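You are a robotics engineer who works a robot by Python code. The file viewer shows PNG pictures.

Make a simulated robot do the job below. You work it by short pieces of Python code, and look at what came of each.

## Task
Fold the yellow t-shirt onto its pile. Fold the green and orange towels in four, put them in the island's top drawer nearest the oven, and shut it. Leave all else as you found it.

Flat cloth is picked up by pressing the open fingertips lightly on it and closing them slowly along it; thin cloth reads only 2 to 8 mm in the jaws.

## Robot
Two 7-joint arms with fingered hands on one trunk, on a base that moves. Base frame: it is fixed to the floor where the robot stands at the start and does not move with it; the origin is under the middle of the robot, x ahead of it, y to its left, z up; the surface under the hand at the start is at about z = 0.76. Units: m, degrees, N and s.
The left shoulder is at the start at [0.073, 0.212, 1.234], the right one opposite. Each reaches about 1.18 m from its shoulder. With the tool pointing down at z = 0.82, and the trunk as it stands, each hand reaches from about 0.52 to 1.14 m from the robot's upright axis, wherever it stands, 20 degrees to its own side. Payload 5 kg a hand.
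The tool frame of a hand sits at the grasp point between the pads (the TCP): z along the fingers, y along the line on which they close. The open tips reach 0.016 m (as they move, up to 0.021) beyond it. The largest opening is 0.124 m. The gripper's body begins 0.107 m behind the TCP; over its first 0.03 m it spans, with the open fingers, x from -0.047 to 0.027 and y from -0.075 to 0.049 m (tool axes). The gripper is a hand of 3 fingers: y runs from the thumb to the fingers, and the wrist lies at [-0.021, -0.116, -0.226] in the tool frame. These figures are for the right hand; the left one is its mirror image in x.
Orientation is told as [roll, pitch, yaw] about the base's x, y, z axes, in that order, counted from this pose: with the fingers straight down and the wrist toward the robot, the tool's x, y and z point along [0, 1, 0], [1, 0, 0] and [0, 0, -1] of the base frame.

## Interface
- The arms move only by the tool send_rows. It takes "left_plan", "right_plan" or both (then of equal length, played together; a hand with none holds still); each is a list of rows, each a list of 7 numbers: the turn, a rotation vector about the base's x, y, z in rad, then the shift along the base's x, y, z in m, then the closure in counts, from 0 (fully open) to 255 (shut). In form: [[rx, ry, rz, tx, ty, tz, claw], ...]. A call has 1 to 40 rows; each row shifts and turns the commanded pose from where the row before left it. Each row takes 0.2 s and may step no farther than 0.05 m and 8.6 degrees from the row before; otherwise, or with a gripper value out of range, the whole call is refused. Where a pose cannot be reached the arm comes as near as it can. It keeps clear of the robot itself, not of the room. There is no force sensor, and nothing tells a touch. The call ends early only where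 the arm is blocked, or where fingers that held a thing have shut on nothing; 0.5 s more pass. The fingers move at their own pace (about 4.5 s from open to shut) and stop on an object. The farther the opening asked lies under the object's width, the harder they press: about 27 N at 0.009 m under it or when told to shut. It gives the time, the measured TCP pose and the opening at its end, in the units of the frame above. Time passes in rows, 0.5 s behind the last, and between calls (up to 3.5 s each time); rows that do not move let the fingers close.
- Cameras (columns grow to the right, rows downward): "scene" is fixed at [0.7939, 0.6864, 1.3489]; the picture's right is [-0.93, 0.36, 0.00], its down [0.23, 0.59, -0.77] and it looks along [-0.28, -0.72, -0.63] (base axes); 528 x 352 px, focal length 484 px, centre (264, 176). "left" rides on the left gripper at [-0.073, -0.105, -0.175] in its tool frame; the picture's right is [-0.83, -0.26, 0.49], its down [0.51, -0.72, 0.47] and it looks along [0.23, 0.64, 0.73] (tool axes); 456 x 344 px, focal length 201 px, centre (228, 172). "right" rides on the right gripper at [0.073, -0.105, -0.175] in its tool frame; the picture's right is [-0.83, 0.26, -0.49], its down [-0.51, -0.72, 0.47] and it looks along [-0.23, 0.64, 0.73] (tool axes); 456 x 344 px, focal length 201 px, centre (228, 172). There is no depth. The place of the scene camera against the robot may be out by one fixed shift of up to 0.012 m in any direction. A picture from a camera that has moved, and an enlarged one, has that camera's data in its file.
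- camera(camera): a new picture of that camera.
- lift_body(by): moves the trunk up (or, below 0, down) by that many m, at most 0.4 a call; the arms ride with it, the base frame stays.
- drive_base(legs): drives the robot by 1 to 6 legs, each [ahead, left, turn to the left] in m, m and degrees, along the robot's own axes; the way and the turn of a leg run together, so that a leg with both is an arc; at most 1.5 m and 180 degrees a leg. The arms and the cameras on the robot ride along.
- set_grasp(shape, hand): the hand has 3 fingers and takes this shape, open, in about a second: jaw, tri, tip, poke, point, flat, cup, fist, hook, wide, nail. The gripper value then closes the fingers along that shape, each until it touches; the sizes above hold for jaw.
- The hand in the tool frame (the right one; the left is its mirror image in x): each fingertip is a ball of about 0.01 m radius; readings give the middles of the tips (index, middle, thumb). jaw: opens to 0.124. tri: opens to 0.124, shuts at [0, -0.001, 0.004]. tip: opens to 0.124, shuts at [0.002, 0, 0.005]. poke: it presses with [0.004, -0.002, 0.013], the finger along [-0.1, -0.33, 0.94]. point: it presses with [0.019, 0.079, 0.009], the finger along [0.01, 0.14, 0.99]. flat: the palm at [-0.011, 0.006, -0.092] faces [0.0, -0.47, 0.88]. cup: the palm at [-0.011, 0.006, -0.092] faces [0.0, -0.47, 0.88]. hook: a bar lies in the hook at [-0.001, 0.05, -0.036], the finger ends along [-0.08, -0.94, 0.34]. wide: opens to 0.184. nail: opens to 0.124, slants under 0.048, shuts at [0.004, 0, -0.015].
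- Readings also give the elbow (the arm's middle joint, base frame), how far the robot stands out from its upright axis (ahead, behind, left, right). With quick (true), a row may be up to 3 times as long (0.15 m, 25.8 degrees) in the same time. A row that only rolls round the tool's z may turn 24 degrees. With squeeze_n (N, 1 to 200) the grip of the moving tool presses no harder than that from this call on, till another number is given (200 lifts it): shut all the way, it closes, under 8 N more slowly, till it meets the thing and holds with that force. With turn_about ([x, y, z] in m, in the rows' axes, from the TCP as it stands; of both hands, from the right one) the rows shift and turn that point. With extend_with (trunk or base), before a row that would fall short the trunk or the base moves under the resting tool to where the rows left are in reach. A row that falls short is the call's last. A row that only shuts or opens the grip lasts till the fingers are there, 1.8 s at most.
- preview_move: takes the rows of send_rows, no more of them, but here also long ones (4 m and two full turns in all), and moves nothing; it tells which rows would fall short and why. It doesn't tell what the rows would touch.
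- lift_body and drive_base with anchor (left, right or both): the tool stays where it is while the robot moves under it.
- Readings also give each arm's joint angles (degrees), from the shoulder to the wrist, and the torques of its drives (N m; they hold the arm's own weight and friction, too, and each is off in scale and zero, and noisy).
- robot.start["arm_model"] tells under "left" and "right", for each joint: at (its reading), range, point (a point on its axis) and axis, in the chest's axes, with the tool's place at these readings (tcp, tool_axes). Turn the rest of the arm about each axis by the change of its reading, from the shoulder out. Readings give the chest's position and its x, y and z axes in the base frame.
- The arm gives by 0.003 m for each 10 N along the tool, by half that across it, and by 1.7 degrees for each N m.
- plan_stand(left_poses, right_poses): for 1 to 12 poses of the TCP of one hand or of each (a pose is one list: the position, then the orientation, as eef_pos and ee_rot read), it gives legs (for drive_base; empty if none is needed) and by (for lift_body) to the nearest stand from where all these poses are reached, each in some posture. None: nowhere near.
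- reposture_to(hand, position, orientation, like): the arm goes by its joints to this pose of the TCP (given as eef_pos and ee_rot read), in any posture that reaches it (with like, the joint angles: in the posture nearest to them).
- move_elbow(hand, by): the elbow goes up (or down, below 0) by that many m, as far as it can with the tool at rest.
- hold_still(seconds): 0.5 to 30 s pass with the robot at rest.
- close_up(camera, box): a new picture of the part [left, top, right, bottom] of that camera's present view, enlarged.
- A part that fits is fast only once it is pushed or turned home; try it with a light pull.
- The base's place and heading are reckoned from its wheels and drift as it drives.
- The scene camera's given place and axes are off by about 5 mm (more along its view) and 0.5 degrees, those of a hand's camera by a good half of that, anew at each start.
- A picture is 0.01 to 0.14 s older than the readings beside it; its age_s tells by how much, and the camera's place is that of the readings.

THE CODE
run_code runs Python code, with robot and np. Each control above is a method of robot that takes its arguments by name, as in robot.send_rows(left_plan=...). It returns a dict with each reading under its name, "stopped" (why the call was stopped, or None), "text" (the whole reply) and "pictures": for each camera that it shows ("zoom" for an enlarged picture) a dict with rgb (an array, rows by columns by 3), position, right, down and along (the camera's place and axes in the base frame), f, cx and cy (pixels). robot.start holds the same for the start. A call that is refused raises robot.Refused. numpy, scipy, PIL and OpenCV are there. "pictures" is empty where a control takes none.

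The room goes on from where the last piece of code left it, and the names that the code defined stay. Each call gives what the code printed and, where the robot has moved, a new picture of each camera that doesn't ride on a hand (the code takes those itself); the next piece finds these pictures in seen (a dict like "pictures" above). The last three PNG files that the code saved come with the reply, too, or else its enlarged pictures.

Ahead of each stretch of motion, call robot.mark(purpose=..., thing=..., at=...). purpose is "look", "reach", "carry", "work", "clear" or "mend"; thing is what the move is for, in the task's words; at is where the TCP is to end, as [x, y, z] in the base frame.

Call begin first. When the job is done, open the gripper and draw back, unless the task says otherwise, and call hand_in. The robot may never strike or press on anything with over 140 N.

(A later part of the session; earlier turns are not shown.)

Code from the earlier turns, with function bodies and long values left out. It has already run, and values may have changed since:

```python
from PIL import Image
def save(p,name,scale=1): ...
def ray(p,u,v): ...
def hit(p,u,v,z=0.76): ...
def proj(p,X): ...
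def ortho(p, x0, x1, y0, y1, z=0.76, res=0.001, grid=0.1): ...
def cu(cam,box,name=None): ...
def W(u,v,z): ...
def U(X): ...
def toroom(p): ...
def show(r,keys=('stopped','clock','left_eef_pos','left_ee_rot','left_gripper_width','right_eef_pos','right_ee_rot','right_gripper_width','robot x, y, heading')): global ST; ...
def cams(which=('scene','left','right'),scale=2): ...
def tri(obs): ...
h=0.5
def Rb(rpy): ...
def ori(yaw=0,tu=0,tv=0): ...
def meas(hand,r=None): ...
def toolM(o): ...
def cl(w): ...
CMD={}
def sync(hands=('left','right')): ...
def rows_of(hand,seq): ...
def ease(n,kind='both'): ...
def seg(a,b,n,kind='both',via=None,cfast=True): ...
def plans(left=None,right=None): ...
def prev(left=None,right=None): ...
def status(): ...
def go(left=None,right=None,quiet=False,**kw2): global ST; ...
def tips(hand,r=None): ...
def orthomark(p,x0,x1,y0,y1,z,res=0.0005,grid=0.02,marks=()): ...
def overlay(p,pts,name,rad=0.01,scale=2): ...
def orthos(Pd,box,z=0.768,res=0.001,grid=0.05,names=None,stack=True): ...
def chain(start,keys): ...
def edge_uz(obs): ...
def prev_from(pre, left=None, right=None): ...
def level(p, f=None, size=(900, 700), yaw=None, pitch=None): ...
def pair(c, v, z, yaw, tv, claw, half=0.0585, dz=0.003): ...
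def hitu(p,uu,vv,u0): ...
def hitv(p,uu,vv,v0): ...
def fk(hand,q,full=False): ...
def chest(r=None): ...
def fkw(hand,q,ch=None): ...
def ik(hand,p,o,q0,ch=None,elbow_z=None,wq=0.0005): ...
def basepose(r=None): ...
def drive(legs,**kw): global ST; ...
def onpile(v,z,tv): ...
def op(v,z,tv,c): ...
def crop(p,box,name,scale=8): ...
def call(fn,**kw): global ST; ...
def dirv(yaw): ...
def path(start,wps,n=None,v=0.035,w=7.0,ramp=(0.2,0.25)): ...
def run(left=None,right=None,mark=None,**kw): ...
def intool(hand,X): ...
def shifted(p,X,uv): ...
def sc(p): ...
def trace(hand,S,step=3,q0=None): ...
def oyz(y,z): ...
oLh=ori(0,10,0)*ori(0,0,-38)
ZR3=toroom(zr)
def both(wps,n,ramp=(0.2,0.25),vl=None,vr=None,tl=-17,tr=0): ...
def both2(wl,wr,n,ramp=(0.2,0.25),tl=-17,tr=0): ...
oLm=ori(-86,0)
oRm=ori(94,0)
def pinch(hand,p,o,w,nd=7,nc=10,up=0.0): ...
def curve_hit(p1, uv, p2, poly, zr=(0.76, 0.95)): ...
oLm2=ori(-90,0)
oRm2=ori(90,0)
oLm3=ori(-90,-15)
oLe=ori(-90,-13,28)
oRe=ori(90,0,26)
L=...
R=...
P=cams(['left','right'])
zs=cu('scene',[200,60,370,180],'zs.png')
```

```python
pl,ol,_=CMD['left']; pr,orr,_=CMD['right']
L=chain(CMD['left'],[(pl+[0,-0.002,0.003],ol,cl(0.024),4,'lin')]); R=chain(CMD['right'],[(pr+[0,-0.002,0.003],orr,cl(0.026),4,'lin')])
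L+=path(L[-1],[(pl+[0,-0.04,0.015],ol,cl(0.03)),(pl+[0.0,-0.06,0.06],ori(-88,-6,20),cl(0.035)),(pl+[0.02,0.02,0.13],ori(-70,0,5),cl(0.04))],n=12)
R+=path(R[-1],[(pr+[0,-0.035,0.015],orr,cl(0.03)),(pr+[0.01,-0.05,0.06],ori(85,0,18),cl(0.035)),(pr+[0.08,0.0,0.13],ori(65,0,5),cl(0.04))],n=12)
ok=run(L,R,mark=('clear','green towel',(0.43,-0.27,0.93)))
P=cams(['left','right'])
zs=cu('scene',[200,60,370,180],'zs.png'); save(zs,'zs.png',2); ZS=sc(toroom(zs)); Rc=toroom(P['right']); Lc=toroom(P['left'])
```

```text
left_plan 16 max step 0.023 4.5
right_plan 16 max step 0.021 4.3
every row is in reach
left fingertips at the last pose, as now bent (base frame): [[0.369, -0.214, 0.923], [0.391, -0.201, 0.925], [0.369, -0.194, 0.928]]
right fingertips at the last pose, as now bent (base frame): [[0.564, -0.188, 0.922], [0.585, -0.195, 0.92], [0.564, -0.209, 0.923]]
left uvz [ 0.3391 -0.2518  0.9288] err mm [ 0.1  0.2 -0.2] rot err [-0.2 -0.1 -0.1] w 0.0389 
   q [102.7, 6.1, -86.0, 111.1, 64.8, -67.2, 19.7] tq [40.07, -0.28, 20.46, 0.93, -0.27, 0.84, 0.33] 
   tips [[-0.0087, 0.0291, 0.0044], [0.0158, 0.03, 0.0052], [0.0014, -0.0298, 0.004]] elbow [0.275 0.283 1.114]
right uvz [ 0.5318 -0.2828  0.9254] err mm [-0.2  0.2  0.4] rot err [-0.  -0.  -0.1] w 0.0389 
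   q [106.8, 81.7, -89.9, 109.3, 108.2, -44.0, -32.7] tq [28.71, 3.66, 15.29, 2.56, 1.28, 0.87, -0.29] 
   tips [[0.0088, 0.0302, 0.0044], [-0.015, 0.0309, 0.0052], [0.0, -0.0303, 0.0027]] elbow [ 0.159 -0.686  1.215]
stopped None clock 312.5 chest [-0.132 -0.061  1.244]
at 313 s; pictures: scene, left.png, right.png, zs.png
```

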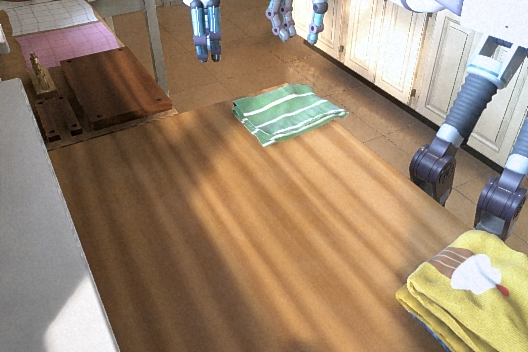

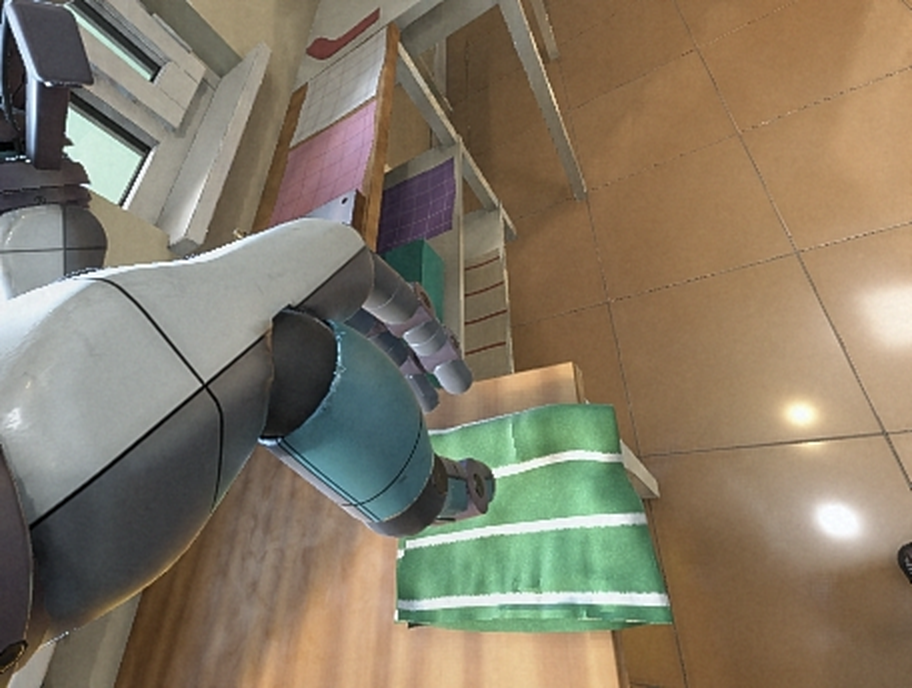

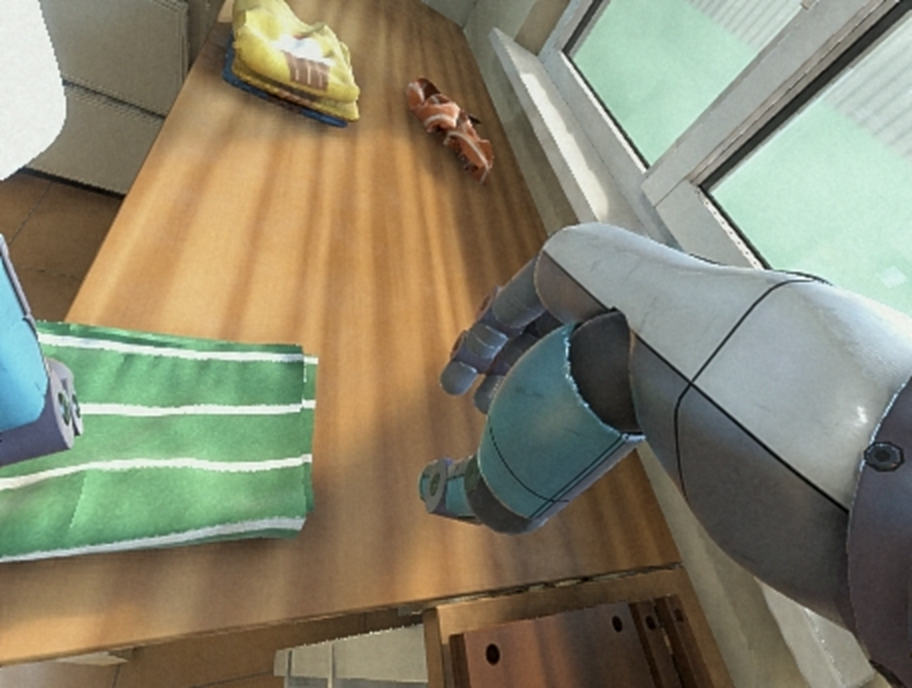

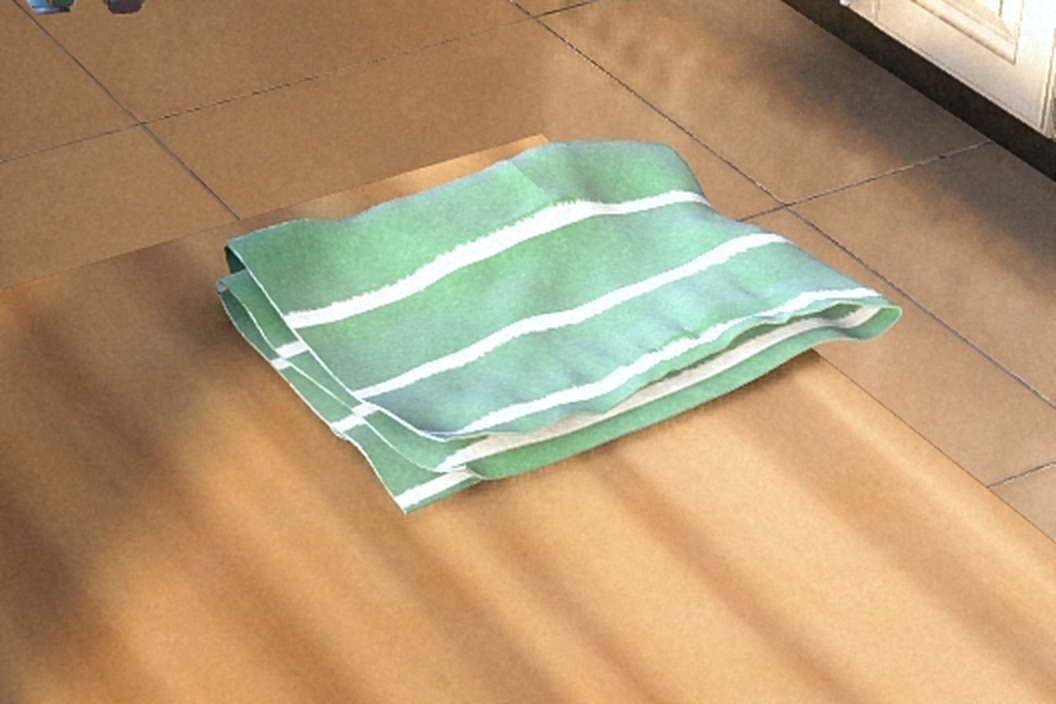

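```python
ims=[ortho(p,0.24,0.54,-0.36,-0.10,z=0.775,res=0.0007,grid=0.05) for p in (ZS,Lc,Rc)]
Image.fromarray(np.hstack(ims)).save('o.png')
zr=cu('right',[190,30,265,100],'zr.png'); save(zr,'zr.png',2); ZO1=toroom(zr)
print('near +v corner',tri([(Lc,672*h,622*h),(ZS,900*h,310*h)]))
print('near fold corner',tri([(Lc,613*h,408*h),(ZS,668*h,147*h)]))
print('far fold corner',tri([(Rc,302*h,530*h),(ZS,226*h,245*h)]))
print('far +v corner',tri([(Rc,318*h,357*h),(ZS,406*h,512*h)]))
```

```text
near +v corner (array([ 0.27070631, -0.15283418,  0.76386734]), [[-1.8, -1.5], [3.2, 0.4]])
near fold corner (array([ 0.28092554, -0.30002028,  0.76556408]), [[-1.0, -0.7], [2.1, 1.0]])
far fold corner (array([ 0.4858489 , -0.29969722,  0.7789248 ]), [[1.1, 0.5], [2.2, 0.2]])
far +v corner (array([ 0.49665651, -0.14012721,  0.75698907]), [[0.3, 0.2], [1.0, -0.0]])
at 313 s; pictures: o.png, zr.png
```

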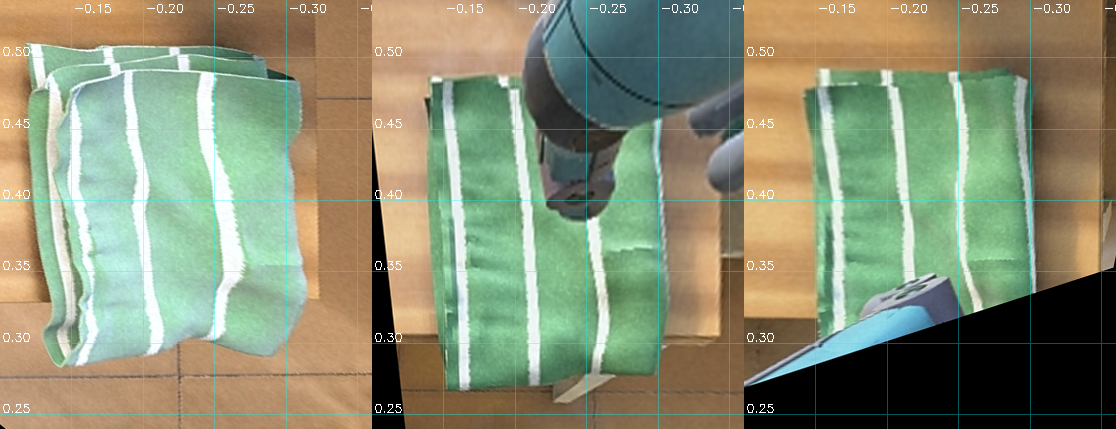

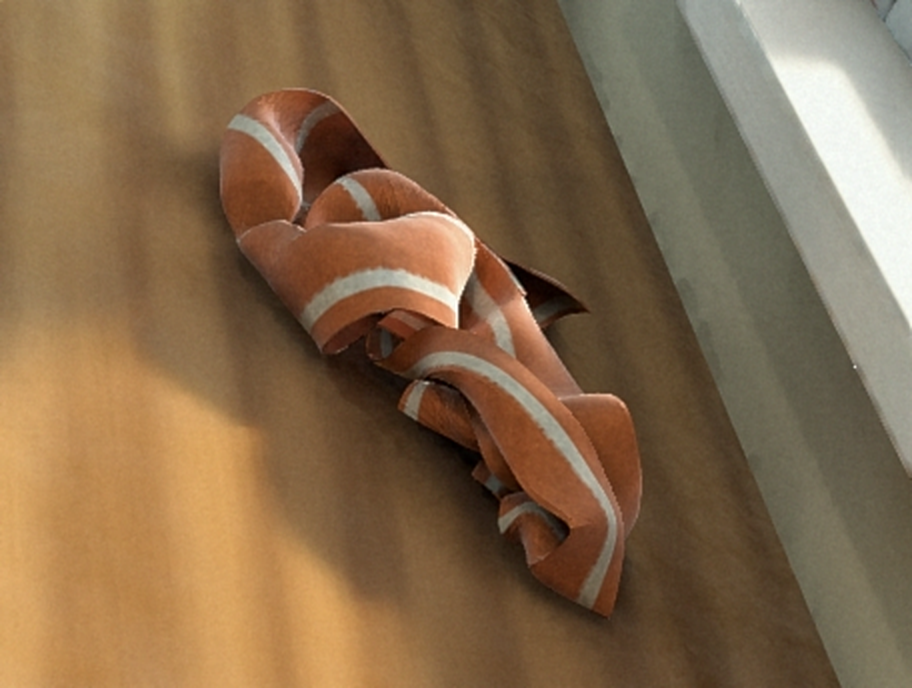

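```python
L=path(CMD['left'],[((0.48,0.0,0.96),ori(-35,0,0),cl(0.04)),((0.665,0.27,0.915),ori(5,0,0),cl(0.04))],n=22)
R=path(CMD['right'],[((0.60,-0.16,0.96),ori(45,0,15),cl(0.04)),((0.66,0.02,0.96),ori(20)*ori(0,0,35),cl(0.04))],n=22)
q=trace('left',L,7); q=trace('right',R,7)
ok=run(L,R,mark=('reach','orange towel',(0.665,0.27,0.915)))
P=cams(['left','right']); Rc=toroom(P['right']); Lc=toroom(P['left'])
```

```text
0 [ 0.344 -0.242  0.931] q [103.   7. -86. 112.  65. -67.  21.] err 0.0 0.0 elbow [0.27 0.29 1.12] wrist [ 0.32 -0.15  1.17]
7 [ 0.442 -0.063  0.958] q [103.  26. -80. 114.  61. -67.  30.] err 0.0 0.0 elbow [0.2  0.43 1.13] wrist [0.37 0.03 1.19]
14 [0.571 0.139 0.948] q [102.  36. -77. 102.  57. -66.  37.] err 0.0 0.0 elbow [0.15 0.49 1.13] wrist [0.46 0.19 1.17]
21 [0.665 0.27  0.915] q [101.  34. -76.  83.  52. -64.  42.] err 0.0 0.0 elbow [0.15 0.49 1.13] wrist [0.55 0.28 1.14]
0 [ 0.535 -0.278  0.927] q [107.  81. -90. 109. 108. -44. -31.] err 0.0 0.0 elbow [ 0.16 -0.68  1.22] wrist [ 0.5  -0.41  1.14]
7 [ 0.588 -0.186  0.958] q [110.  73. -90. 108.  95. -36.  -1.] err 0.0 0.0 elbow [ 0.22 -0.65  1.21] wrist [ 0.53 -0.34  1.16]
14 [ 0.636 -0.065  0.96 ] q [110.  60. -91. 101.  86. -35.  32.] err 0.0 0.0 elbow [ 0.3  -0.57  1.2 ] wrist [ 0.58 -0.23  1.14]
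21 [0.66 0.02 0.96] q [109.  51. -90.  94.  82. -34.  52.] err 0.0 0.0 elbow [ 0.34 -0.51  1.19] wrist [ 0.6  -0.16  1.13]
left_plan 22 max step 0.034 4.2
right_plan 22 max step 0.019 3.4
every row is in reach
left fingertips at the last pose, as now bent (base frame): [[0.65, 0.361, 0.91], [0.645, 0.386, 0.91], [0.59, 0.357, 0.911]]
right fingertips at the last pose, as now bent (base frame): [[0.671, 0.138, 0.961], [0.681, 0.121, 0.947], [0.623, 0.102, 0.958]]
left uvz [0.6648 0.2708 0.9151] err mm [-0.2  0.8  0.1] rot err [-0.   0.3 -0.4] w 0.0389 
   q [101.0, 34.4, -75.8, 82.9, 52.8, -63.9, 41.2] tq [49.93, 6.82, 20.6, 1.53, -0.76, 0.89, 0.43] 
   tips [[-0.0087, 0.0291, 0.0044], [0.0158, 0.03, 0.0052], [0.0014, -0.0298, 0.004]] elbow [0.155 0.485 1.127]
right uvz [0.6598 0.0194 0.96  ] err mm [-0.2 -0.6  0. ] rot err [-0.2 -0.1  0.1] w 0.0389 
   q [108.2, 50.9, -89.4, 94.4, 81.8, -35.0, 51.6] tq [49.48, 1.62, 16.8, 3.78, -0.2, 1.29, 0.0] 
   tips [[0.0088, 0.0302, 0.0044], [-0.015, 0.0309, 0.0052], [0.0, -0.0303, 0.0027]] elbow [ 0.344 -0.514  1.184]
stopped None clock 317.5 chest [-0.133 -0.06   1.245]
at 317 s; pictures: scene, left.png, right.png
```

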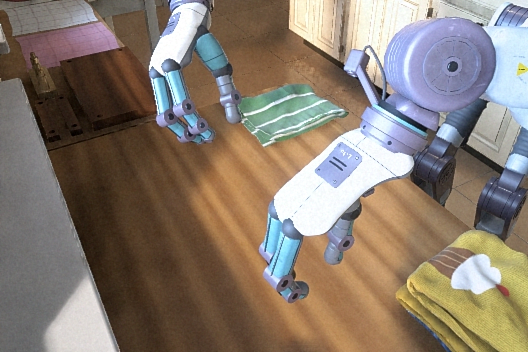

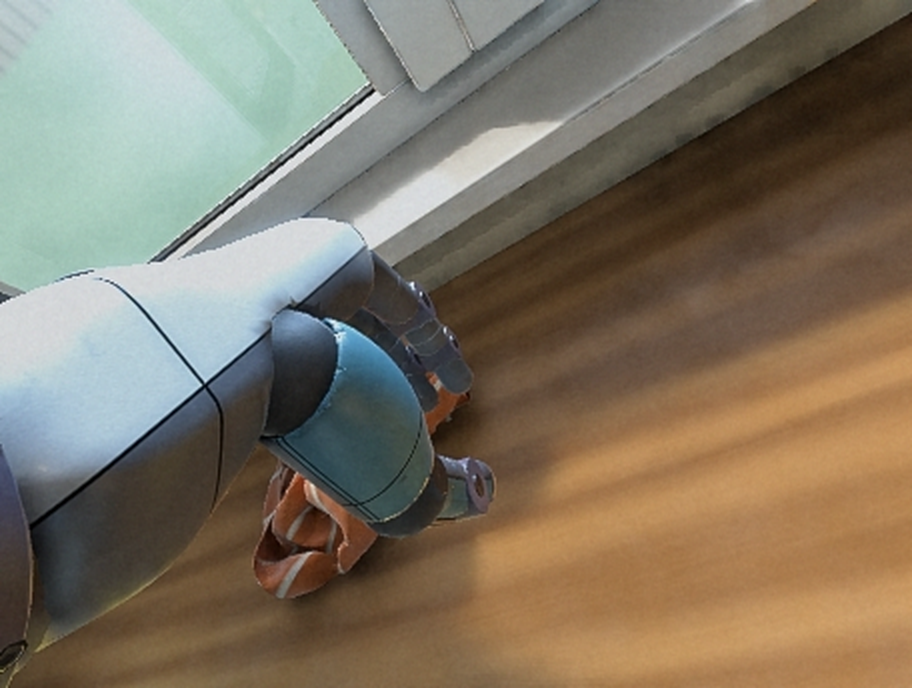

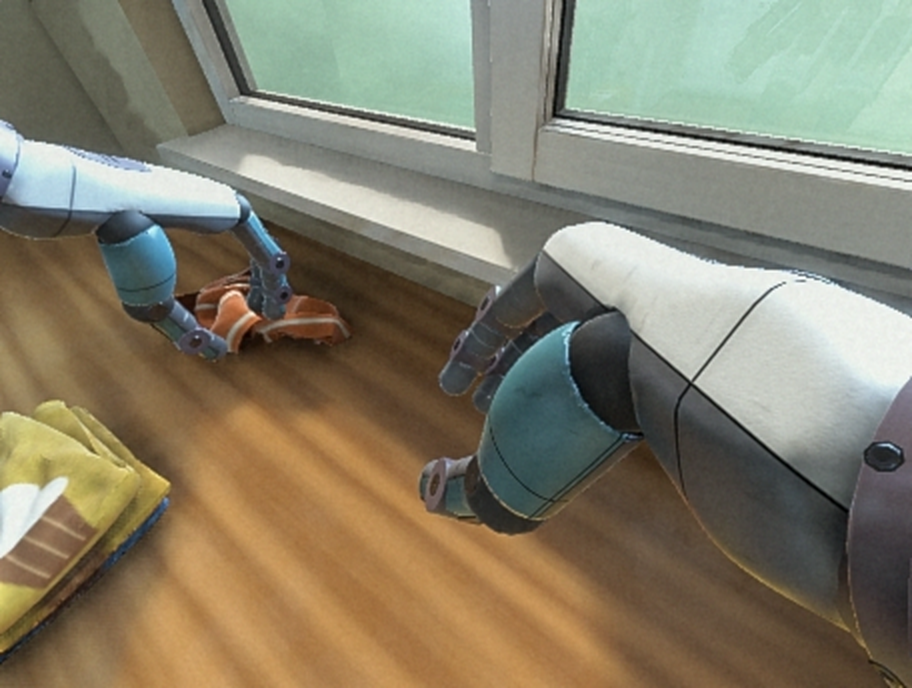

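```python
zr=cu('right',[95,120,190,195],'zr.png'); save(zr,'zr.png',2); ZO2=toroom(zr)
zb=cu('left',[110,160,270,310],'zb.png'); save(zb,'zb.png',2); ZO3=toroom(zb)
save(ZR3,'old.png',2)
```

```text
at 317 s; pictures: zr.png, zb.png, old.png
```

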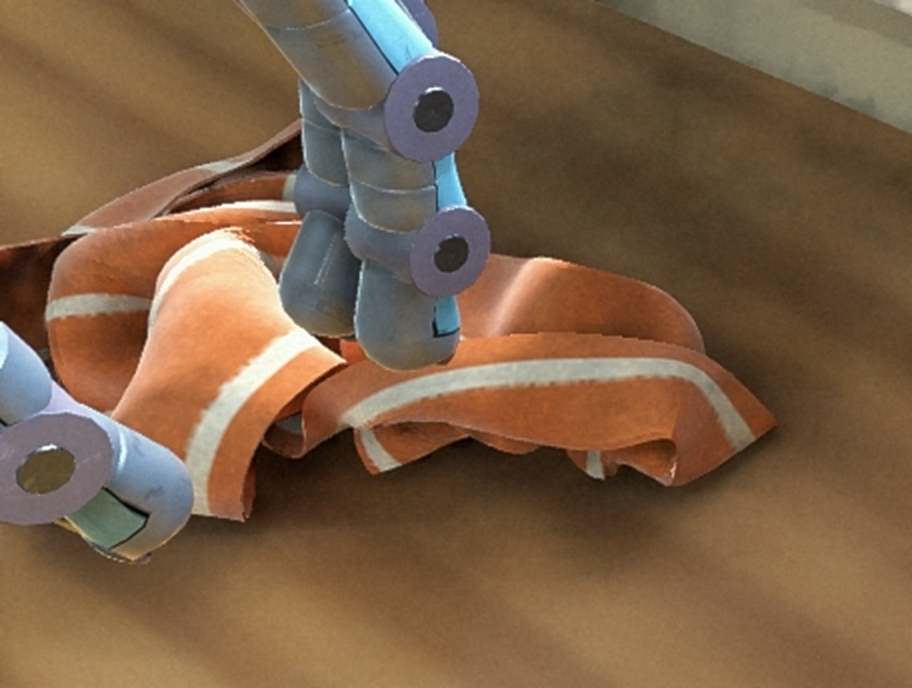

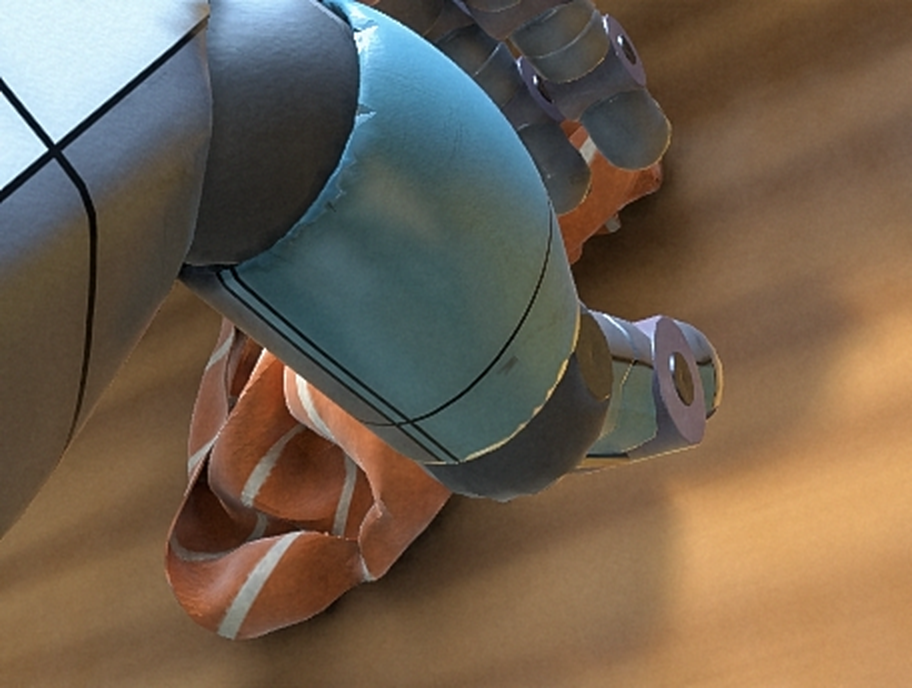

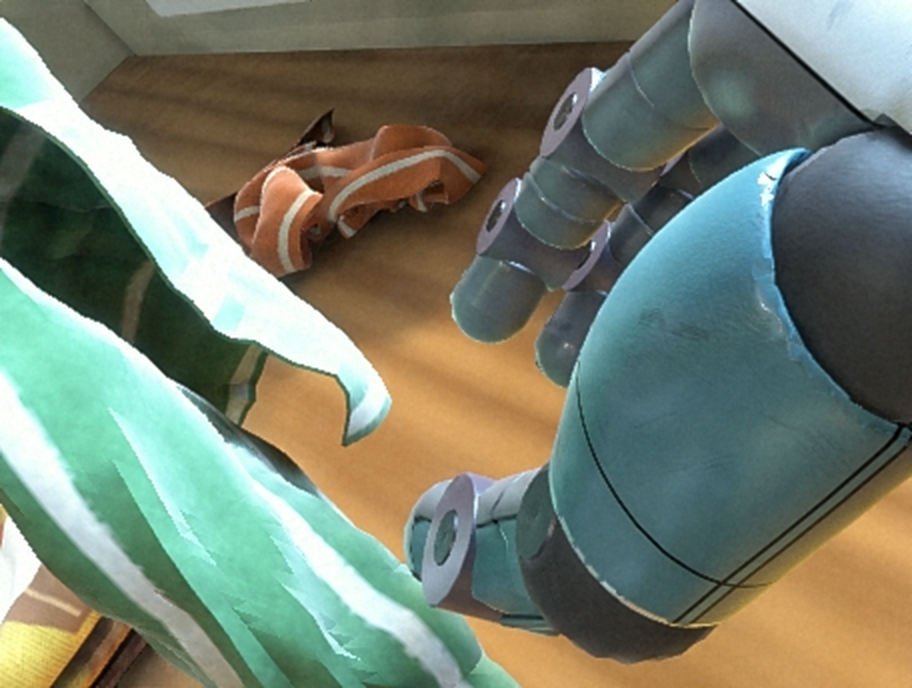

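```python
print('end corner',tri([(ZO2,775*h,425*h),(ZO1,610*h,617*h),(ZR3,487*h,168*h)]))
print('stripe at short edge',tri([(ZO2,742*h,445*h),(ZO1,587*h,605*h),(ZR3,473*h,180*h)]))
print('short edge bend',tri([(ZO2,672*h,486*h),(ZO1,533*h,570*h),(ZO3,660*h,188*h)]))
print('inner',tri([(ZO2,672*h,440*h),(ZO1,568*h,528*h)]))
print('stripe bend',tri([(ZO2,685*h,368*h),(ZO1,610*h,518*h),(ZR3,440*h,152*h)]))
print('far corner',tri([(ZO1,588*h,313*h),(ZR3,333*h,110*h)]))
print('flap corner',tri([(ZO2,346*h,362*h),(ZO1,458*h,327*h)]))
print('flap low',tri([(ZO2,247*h,520*h),(ZO1,325*h,353*h),(ZR3,305*h,268*h)]))
print('stripe start',tri([(ZO2,345*h,422*h),(ZO1,412*h,375*h),(ZR3,330*h,215*h)]))
print('back lobe',tri([(ZO2,540*h,258*h),(ZO1,615*h,396*h),(ZR3,390*h,126*h)]))
print('2nd stripe end',tri([(ZO2,595*h,475*h),(ZO1,503*h,528*h),(ZO3,615*h,228*h)]))
s=[(412,375),(440,358),(490,365),(540,415),(580,470),(610,518),(605,565),(587,605)]
for uv in [(420,385),(500,372),(600,368),(660,366),(710,395)]: print('stripe',curve_hit(ZO2,uv,ZO1,s,(0.76,0.86)))
```

```text
end corner (array([0.79805151, 0.30971389, 0.75610668]), [[1.5, -0.5], [-3.8, -5.3], [2.8, -0.8]])
stripe at short edge (array([0.78582757, 0.31092664, 0.75739222]), [[1.6, -0.3], [-4.6, -7.0], [3.7, -1.1]])
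short edge bend (array([0.7680839 , 0.3201063 , 0.75501313]), [[5.6, -5.5], [-0.4, -2.0], [2.0, 4.3]])
inner (array([0.76473044, 0.30807439, 0.78057103]), [[2.6, -1.0], [-1.7, -1.3]])
stripe bend (array([0.78271237, 0.32155008, 0.78649529]), [[0.1, 0.0], [-2.3, -4.5], [2.6, -0.6]])
far corner (array([0.81061561, 0.49179475, 0.78966217]), [[-1.5, -6.6], [3.2, 0.1]])
flap corner (array([0.72993629, 0.40742634, 0.7900058 ]), [[2.1, -0.5], [-1.1, -1.2]])
flap low (array([0.68334366, 0.41139581, 0.76103362]), [[2.4, 1.0], [-4.3, -7.7], [3.3, -1.2]])
stripe start (array([0.72325921, 0.41594282, 0.7671507 ]), [[0.9, -1.8], [-0.6, -8.2], [3.7, 1.7]])
back lobe (array([0.78475556, 0.37364515, 0.80522631]), [[5.7, -1.7], [-3.1, -1.6], [-0.7, -0.1]])
2nd stripe end (array([0.76024905, 0.34628023, 0.75300837]), [[6.0, -6.3], [-0.9, -2.1], [2.3, 4.4]])
stripe (array([0.7334, 0.3774, 0.7925]), np.float64(0.1))
stripe (array([0.7478, 0.3572, 0.796 ]), np.float64(0.0))
stripe (array([0.7661, 0.337 , 0.7925]), np.float64(0.0))
stripe (array([0.7791, 0.3282, 0.787 ]), np.float64(0.1))
stripe (array([0.7742, 0.2989, 0.7945]), np.float64(0.1))
at 317 s; pictures: none, as the robot has not moved
```

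```python
L=path(CMD['left'],[((0.75,0.315,0.885),ori(8,4,-6),cl(0.04)),((0.782,0.335,0.845),ori(10,4,-8),cl(0.04))],n=8)
ok=run(L,None,mark=('reach','orange towel',(0.783,0.32,0.78)))
zr=cu('right',[115,120,200,190],'zr.png'); save(zr,'zr.png',2); ZO2=toroom(zr)
zb=cu('left',[190,165,310,285],'zb.png'); save(zb,'zb.png',2); ZO3=toroom(zb)
```

```text
left_plan 8 max step 0.024 1.9
every row is in reach
left fingertips at the last pose, as now bent (base frame): [[0.756, 0.445, 0.843], [0.75, 0.469, 0.839], [0.697, 0.436, 0.84]]
left uvz [0.7822 0.3351 0.8456] err mm [0.2 0.1 0.6] rot err [ 0.  -0.2 -0.3] w 0.0389 
   q [98.0, 22.7, -70.6, 49.8, 60.6, -47.2, 26.1] tq [55.31, 6.48, 15.44, 3.1, -0.23, 1.24, 0.4] 
   tips [[-0.0087, 0.0291, 0.0044], [0.0158, 0.03, 0.0052], [0.0014, -0.0298, 0.004]] elbow [0.209 0.408 1.095]
right uvz [0.6596 0.0198 0.9603] err mm [-0.4 -0.2  0.3] rot err [-0.2 -0.1  0.1] w 0.0389 
   q [108.3, 50.9, -89.3, 94.5, 81.7, -35.1, 51.7] tq [49.42, 1.3, 16.69, 1.59, 0.06, 1.35, -0.03] 
   tips [[0.0088, 0.0302, 0.0044], [-0.015, 0.0309, 0.0052], [0.0, -0.0303, 0.0027]] elbow [ 0.343 -0.514  1.183]
stopped None clock 319.6 chest [-0.133 -0.06   1.244]
at 320 s; pictures: scene, zr.png, zb.png
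```

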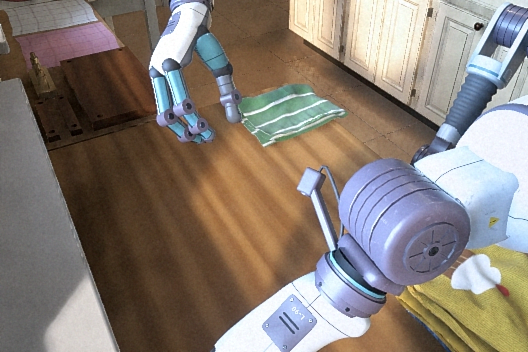

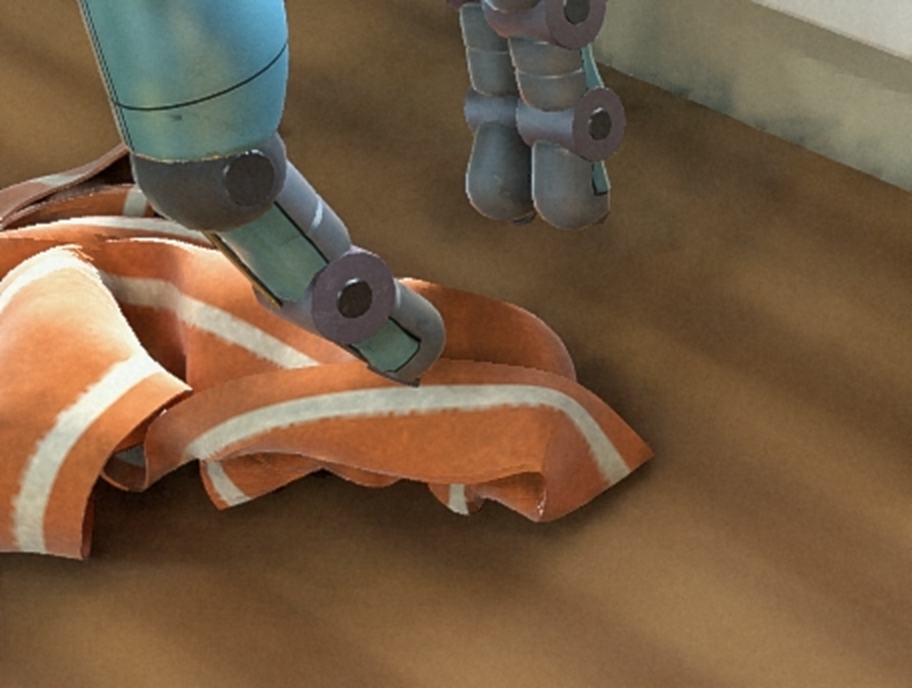

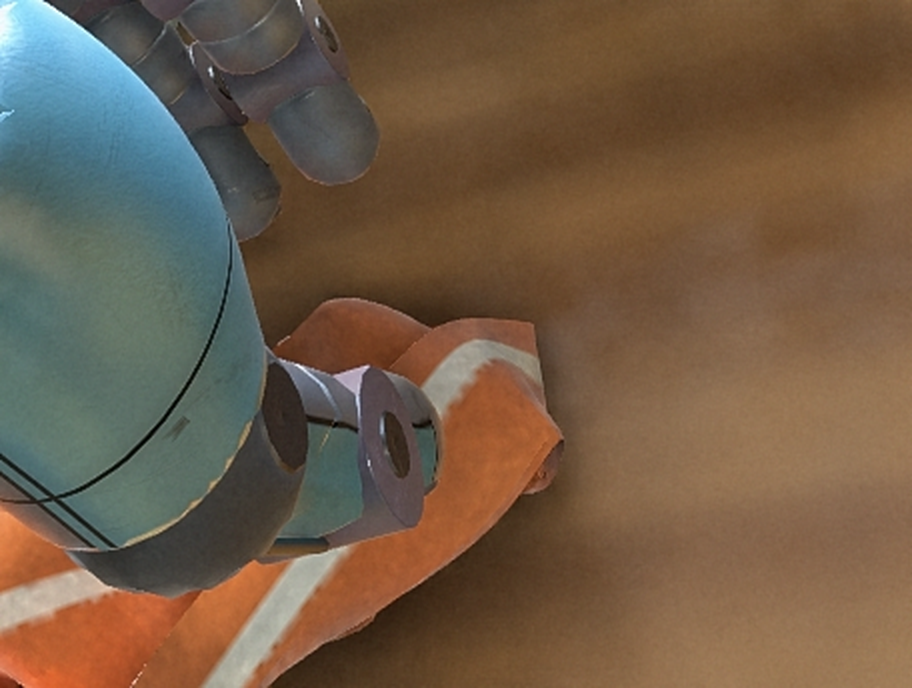

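```python
print('tip',tri([(ZO2,653*h,456*h),(ZO3,533*h,323*h)]))
print('stripe end',tri([(ZO2,620*h,476*h),(ZO3,541*h,374*h)]))
print('stripe bend',tri([(ZO2,560*h,398*h),(ZO3,480*h,350*h)]))
print('peak',tri([(ZO2,543*h,470*h),(ZO3,562*h,438*h)]))
print('bend',tri([(ZO2,543*h,520*h),(ZO3,545*h,490*h)]))
le=[(653,456),(615,415),(577,380),(530,365),(470,358),(400,358),(320,365)]
for uv in [(490,319),(450,322),(425,335),(395,365)]: print('long edge',curve_hit(ZO3,uv,ZO2,le,(0.755,0.82)))
lb=[(577,380),(565,345),(530,310),(470,290),(410,280)]
for uv in [(425,325),(385,305),(345,297),(300,325)]: print('lobe',curve_hit(ZO3,uv,ZO2,lb,(0.755,0.82)))
Image.fromarray(ortho(ZO3,0.72,0.84,0.27,0.41,z=0.778,res=0.0002,grid=0.02)).save('o.png')
```

```text
tip (array([0.80336177, 0.31348983, 0.75360368]), [[4.1, -5.4], [1.3, 7.9]])
stripe end (array([0.79048494, 0.31395184, 0.75522663]), [[3.2, -3.9], [0.8, 6.0]])
stripe bend (array([0.78600911, 0.32111421, 0.7860535 ]), [[3.2, -4.0], [0.9, 6.4]])
peak (array([0.76549762, 0.30804842, 0.78203334]), [[2.5, -2.7], [0.5, 4.8]])
bend (array([0.76453918, 0.31825827, 0.75681874]), [[2.0, -1.9], [0.2, 3.4]])
long edge (array([0.7923, 0.3161, 0.793 ]), np.float64(9.8))
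long edge (array([0.7994, 0.3277, 0.782 ]), np.float64(10.4))
long edge (array([0.8024, 0.3366, 0.7725]), np.float64(6.2))
long edge (array([0.7968, 0.3451, 0.7725]), np.float64(0.0))
lobe (array([0.7967, 0.3319, 0.789 ]), np.float64(0.0))
lobe (array([0.7961, 0.3363, 0.804 ]), np.float64(6.1))
lobe (array([0.8061, 0.3487, 0.794 ]), np.float64(11.4))
lobe (array([0.8119, 0.3676, 0.7755]), np.float64(2.3))
at 320 s; pictures: o.png
```

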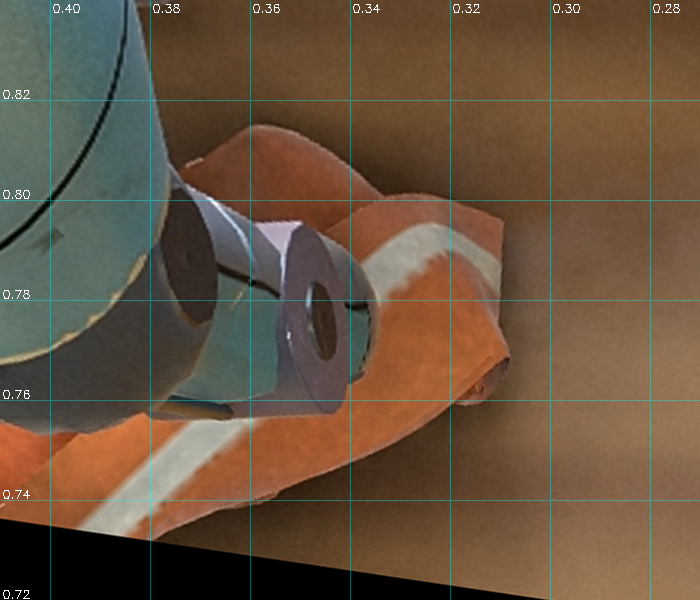

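```python
for yaw,tu in [(-90,25),(-70,15),(-60,10),(-50,10),(-50,5),(-40,5),(-30,0)]:
    q,e,er,pts=ik('left',np.array([0.783,0.315,0.781]),ori(yaw,tu),ST['left_joint angles']); print(yaw,tu,q.round(0),round(e,4),round(er,1),pts[3].round(2),pts[5].round(2))
```

```text
-90 25 [  99.    6.  -45.    9.   89.  -69. -125.] 0.0182 2.7 [0.27 0.29 1.11] [0.68 0.42 1.  ]
-70 15 [  99.    6.  -44.    9.   89.  -64. -104.] 0.0176 2.6 [0.27 0.29 1.11] [0.68 0.42 1.  ]
-60 10 [100.   6. -46.   9.  88. -62. -92.] 0.0159 2.3 [0.27 0.29 1.11] [0.68 0.42 1.  ]
-50 10 [ 99.   6. -46.  10.  88. -57. -83.] 0.0044 0.6 [0.27 0.29 1.11] [0.68 0.41 0.99]
-50 5 [100.   5. -47.   9.  86. -59. -79.] 0.014 2.1 [0.27 0.28 1.11] [0.68 0.41 1.  ]
-40 5 [ 99.   5. -49.  11.  85. -55. -69.] 0.0026 0.4 [0.27 0.29 1.11] [0.68 0.4  1.  ]
-30 0 [100.   5. -53.  11.  82. -53. -53.] 0.0018 0.3 [0.27 0.28 1.11] [0.69 0.39 1.01]
at 320 s; pictures: none, as the robot has not moved
```

```python
robot.mark(purpose='reach',thing='orange towel',at=[float(x) for x in W(0.784,0.32,0.781)])
r=drive([[0.08,0.0,0.0]],anchor='left'); status()
zr=cu('right',[105,120,215,210],'zr.png'); save(zr,'zr.png',2); ZO2b=toroom(zr)
zb=cu('left',[190,165,310,285],'zb.png'); save(zb,'zb.png',2); ZO3b=toroom(zb)
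for yaw,tu in [(-90,15),(-80,10),(-70,8),(-60,5)]:
    q,e,er,pts=ik('left',np.array([0.783,0.315,0.781]),ori(yaw,tu),ST['left_joint angles']); print(yaw,tu,q.round(0),round(e,4),round(er,1),pts[3].round(2),pts[5].round(2))
```

```text
base [-0.114 -0.056 14.6  ] stands out [1.04, 0.26, 0.54, 0.64]
left uvz [0.7813 0.3351 0.8452] err mm [0. 0. 0.] rot err [0. 0. 0.] w 0.0389 
   q [95.2, 33.2, -73.4, 71.8, 53.7, -50.7, 40.8] tq [51.05, 7.39, 19.42, 2.19, -0.4, 1.08, 0.34] 
   tips [[-0.0087, 0.0291, 0.0044], [0.0158, 0.03, 0.0052], [0.0014, -0.0298, 0.004]] elbow [0.225 0.496 1.087]
right uvz [0.7354 0.0402 0.9607] err mm [0. 0. 0.] rot err [0. 0. 0.] w 0.0389 
   q [108.8, 50.9, -90.1, 94.5, 82.0, -34.6, 51.8] tq [48.74, 1.28, 16.11, 3.51, -0.1, 1.54, -0.05] 
   tips [[0.0088, 0.0302, 0.0044], [-0.015, 0.0309, 0.0052], [0.0, -0.0303, 0.0027]] elbow [ 0.419 -0.493  1.186]
stopped None clock 322.0 chest [-0.057 -0.04   1.245]
-90 15 [  94.   13.  -50.   29.   89.  -77. -107.] 0.0002 0.0 [0.31 0.36 1.07] [0.74 0.43 1.  ]
-80 10 [ 94.  13. -50.  29.  89. -75. -96.] 0.0002 0.0 [0.31 0.36 1.07] [0.74 0.43 1.  ]
-70 8 [ 92.  16. -51.  36.  89. -70. -83.] 0.0002 0.0 [0.29 0.38 1.05] [0.73 0.43 1.  ]
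-60 5 [ 91.  18. -53.  40.  88. -66. -70.] 0.0001 0.0 [0.28 0.4  1.05] [0.72 0.43 1.  ]
at 322 s; pictures: scene, zr.png, zb.png
```

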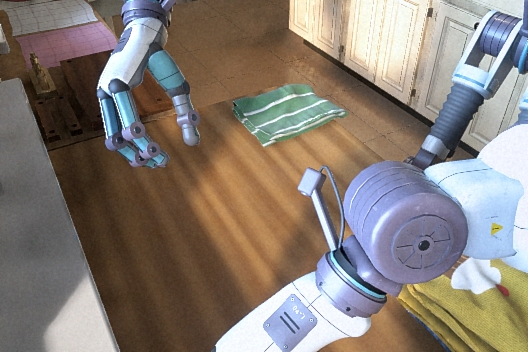

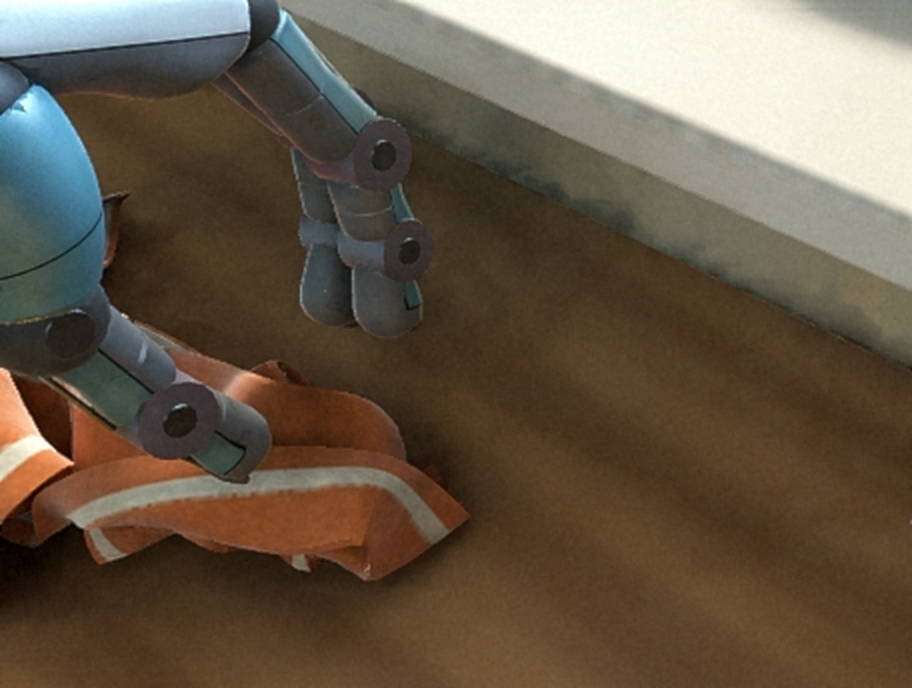

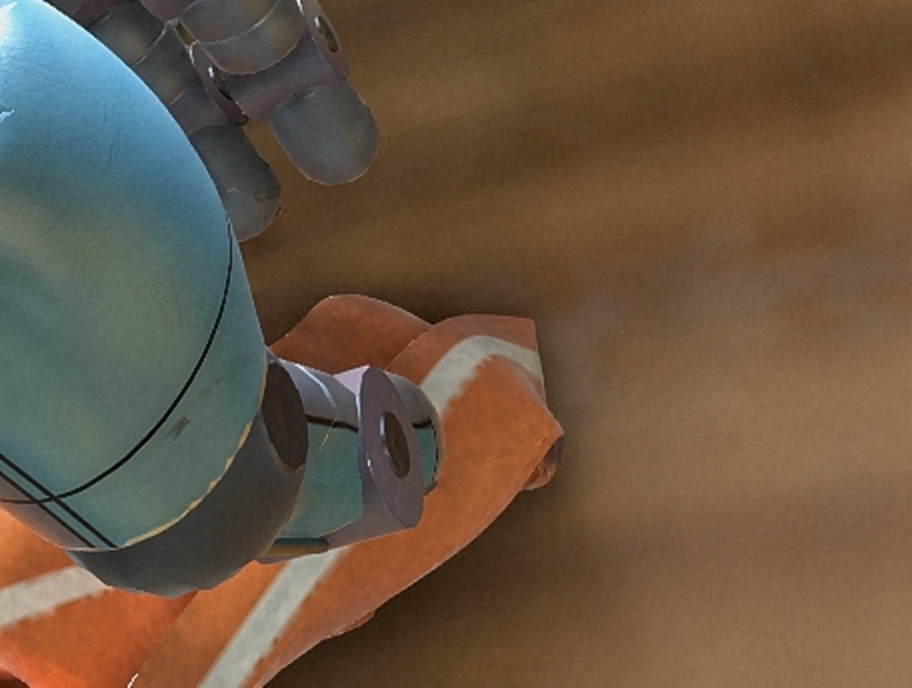

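```python
oP=ori(-70,6); p=np.array([0.786,0.315,0.779]); p2=np.array([0.783,0.322,0.779])
L=path(CMD['left'],[((0.786,0.318,0.825),oP,cl(0.034)),(p,oP,cl(0.034))],n=16,w=6.5,v=0.012,ramp=(0.15,0.2))
L+=seg(L[-1],(p2,oP,255.),8,'lin',cfast=False)+[(p2,oP,255.)]*2
L+=seg(L[-1],(p2+[-0.01,0,0.075],oP,255.),7,'both')
ok=run(L,None,mark=('reach','orange towel',p2))
zr=cu('right',[95,95,225,205],'zr.png'); save(zr,'zr.png',2)
zb=cu('left',[160,150,340,310],'zb.png'); save(zb,'zb.png',2)
```

```text
left_plan 33 max step 0.014 7.6
every row is in reach
left fingertips at the last pose, as now bent (base frame): [[0.725, 0.4, 0.849], [0.747, 0.411, 0.851], [0.706, 0.457, 0.849]]
left uvz [0.7735 0.3219 0.854 ] err mm [ 0.5 -0.1  0. ] rot err [ 0.1 -0.1  0.2] w 0.0043 
   q [98.3, 22.3, -65.2, 43.8, 101.1, -70.3, -75.6] tq [54.96, 5.66, 14.66, 3.35, 1.24, 0.1, 0.36] 
   tips [[-0.0067, 0.0118, 0.0044], [0.0146, 0.0071, 0.0032], [-0.0012, -0.0088, 0.0024]] elbow [0.288 0.428 1.101]
right uvz [0.7359 0.0404 0.9604] err mm [ 0.5  0.2 -0.3] rot err [0. 0. 0.] w 0.0389 
   q [108.8, 50.9, -90.1, 94.4, 82.0, -34.6, 51.8] tq [49.99, 1.22, 16.01, 3.13, -0.07, 1.24, 0.0] 
   tips [[0.0088, 0.0302, 0.0044], [-0.015, 0.0309, 0.0052], [0.0, -0.0303, 0.0027]] elbow [ 0.42  -0.493  1.186]
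stopped None clock 330.3 chest [-0.056 -0.04   1.245]
at 331 s; pictures: scene, zr.png, zb.png
```

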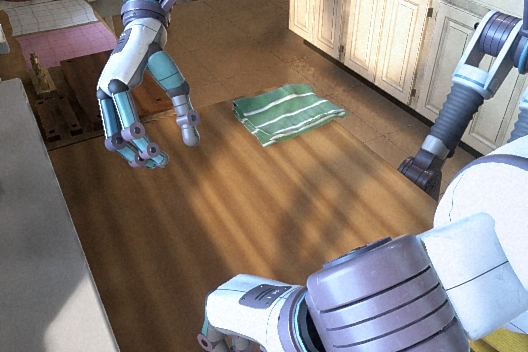

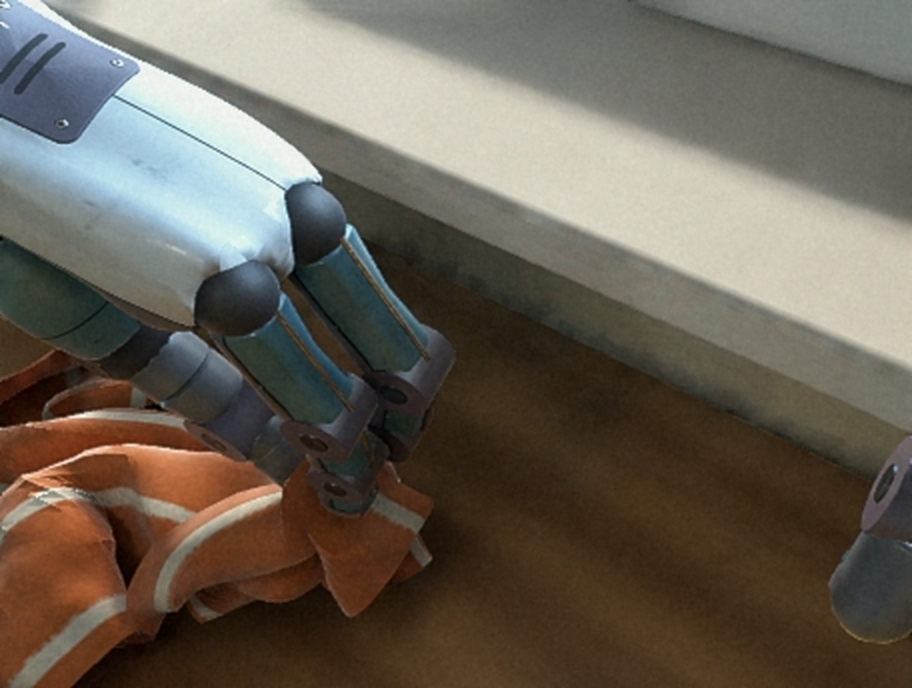

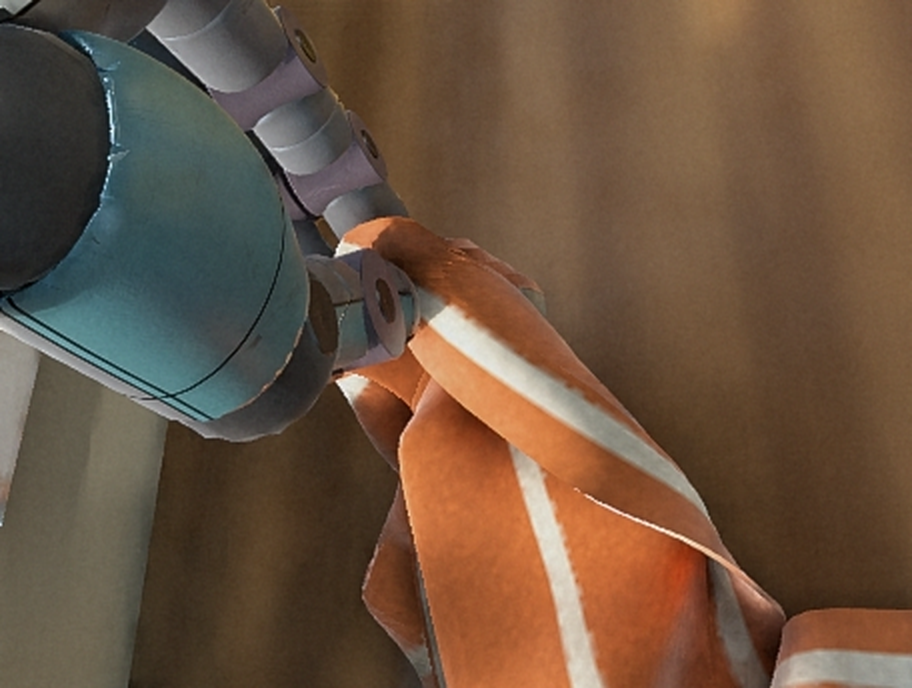

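```python
L=path(CMD['left'],[((0.74,0.34,1.03),ori(-50,8,-10),255.),((0.69,0.25,1.20),ori(-20,10,0)*ori(0,0,-25),255.),((0.62,0.08,1.285),oLh,255.)],n=24)
R=path(CMD['right'],[((0.61,-0.14,1.01),ori(12)*ori(0,0,58),cl(0.04))],n=14)
q=trace('left',L,6); q=trace('right',R,7)
ok=run(L,R,mark=('work','orange towel',(0.62,0.08,1.285)))
robot.hold_still(seconds=1.0)
P=cams(['scene','left','right'])
```

```text
0 [0.772 0.325 0.863] q [ 98.  23. -65.  45. 101. -70. -74.] err 0.0 0.0 elbow [0.28 0.43 1.1 ] wrist [0.73 0.44 1.08]
6 [0.746 0.34  1.005] q [101.  35. -61.  64. 103. -65. -48.] err 0.0 0.0 elbow [0.23 0.51 1.13] wrist [0.66 0.48 1.2 ]
12 [0.705 0.282 1.164] q [109.  40. -62.  79.  99. -64.  -4.] err 0.0 0.0 elbow [0.21 0.54 1.2 ] wrist [0.61 0.43 1.35]
18 [0.647 0.151 1.263] q [115.  41. -63.  99.  87. -59.  43.] err 0.0 0.0 elbow [0.2  0.55 1.23] wrist [0.52 0.31 1.42]
23 [0.62  0.08  1.285] q [116.  39. -64. 107.  78. -58.  65.] err 0.0 0.0 elbow [0.21 0.54 1.24] wrist [0.48 0.24 1.43]
0 [0.731 0.034 0.962] q [109.  52. -90.  96.  82. -34.  52.] err 0.0 0.0 elbow [ 0.41 -0.5   1.19] wrist [ 0.67 -0.14  1.13]
7 [ 0.66  -0.068  0.99 ] q [103.  70. -87. 109.  93. -24.  49.] err 0.0 0.0 elbow [ 0.31 -0.61  1.19] wrist [ 0.6  -0.28  1.12]
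13 [ 0.61 -0.14  1.01] q [ 96.  82. -83. 116. 117. -17.  31.] err 0.0 0.0 elbow [ 0.23 -0.67  1.2 ] wrist [ 0.54 -0.36  1.11]
left_plan 24 max step 0.03 5.0
right_plan 24 max step 0.019 2.1
every row is in reach
left fingertips at the last pose, as now bent (base frame): [[0.615, 0.162, 1.287], [0.61, 0.18, 1.274], [0.594, 0.165, 1.282]]
right fingertips at the last pose, as now bent (base frame): [[0.649, -0.031, 1.014], [0.653, -0.043, 0.994], [0.595, -0.058, 1.008]]
left uvz [0.6205 0.0796 1.2848] err mm [ 0.5 -0.4 -0.2] rot err [-0.2  0.2 -0. ] w 0.0034 
   q [117.1, 39.7, -65.4, 106.8, 78.4, -57.2, 65.6] tq [43.72, 3.71, 20.72, -3.74, -0.54, 1.51, 0.31] 
   tips [[-0.0081, 0.0122, 0.005], [0.0146, 0.0071, 0.0032], [-0.0012, -0.0088, 0.0024]] elbow [0.21  0.54  1.248]
right uvz [ 0.6104 -0.1397  1.0097] err mm [ 0.4  0.3 -0.3] rot err [ 0.1  0.1 -0.1] w 0.0389 
   q [95.2, 81.7, -81.6, 115.6, 115.9, -17.5, 31.3] tq [28.79, 8.15, 15.36, 4.22, 0.25, 1.12, -0.14] 
   tips [[0.0088, 0.0302, 0.0044], [-0.015, 0.0309, 0.0052], [0.0, -0.0303, 0.0027]] elbow [ 0.231 -0.667  1.2  ]
stopped None clock 335.7 chest [-0.056 -0.04   1.244]
at 338 s; pictures: scene, scene.png, left.png, right.png
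```

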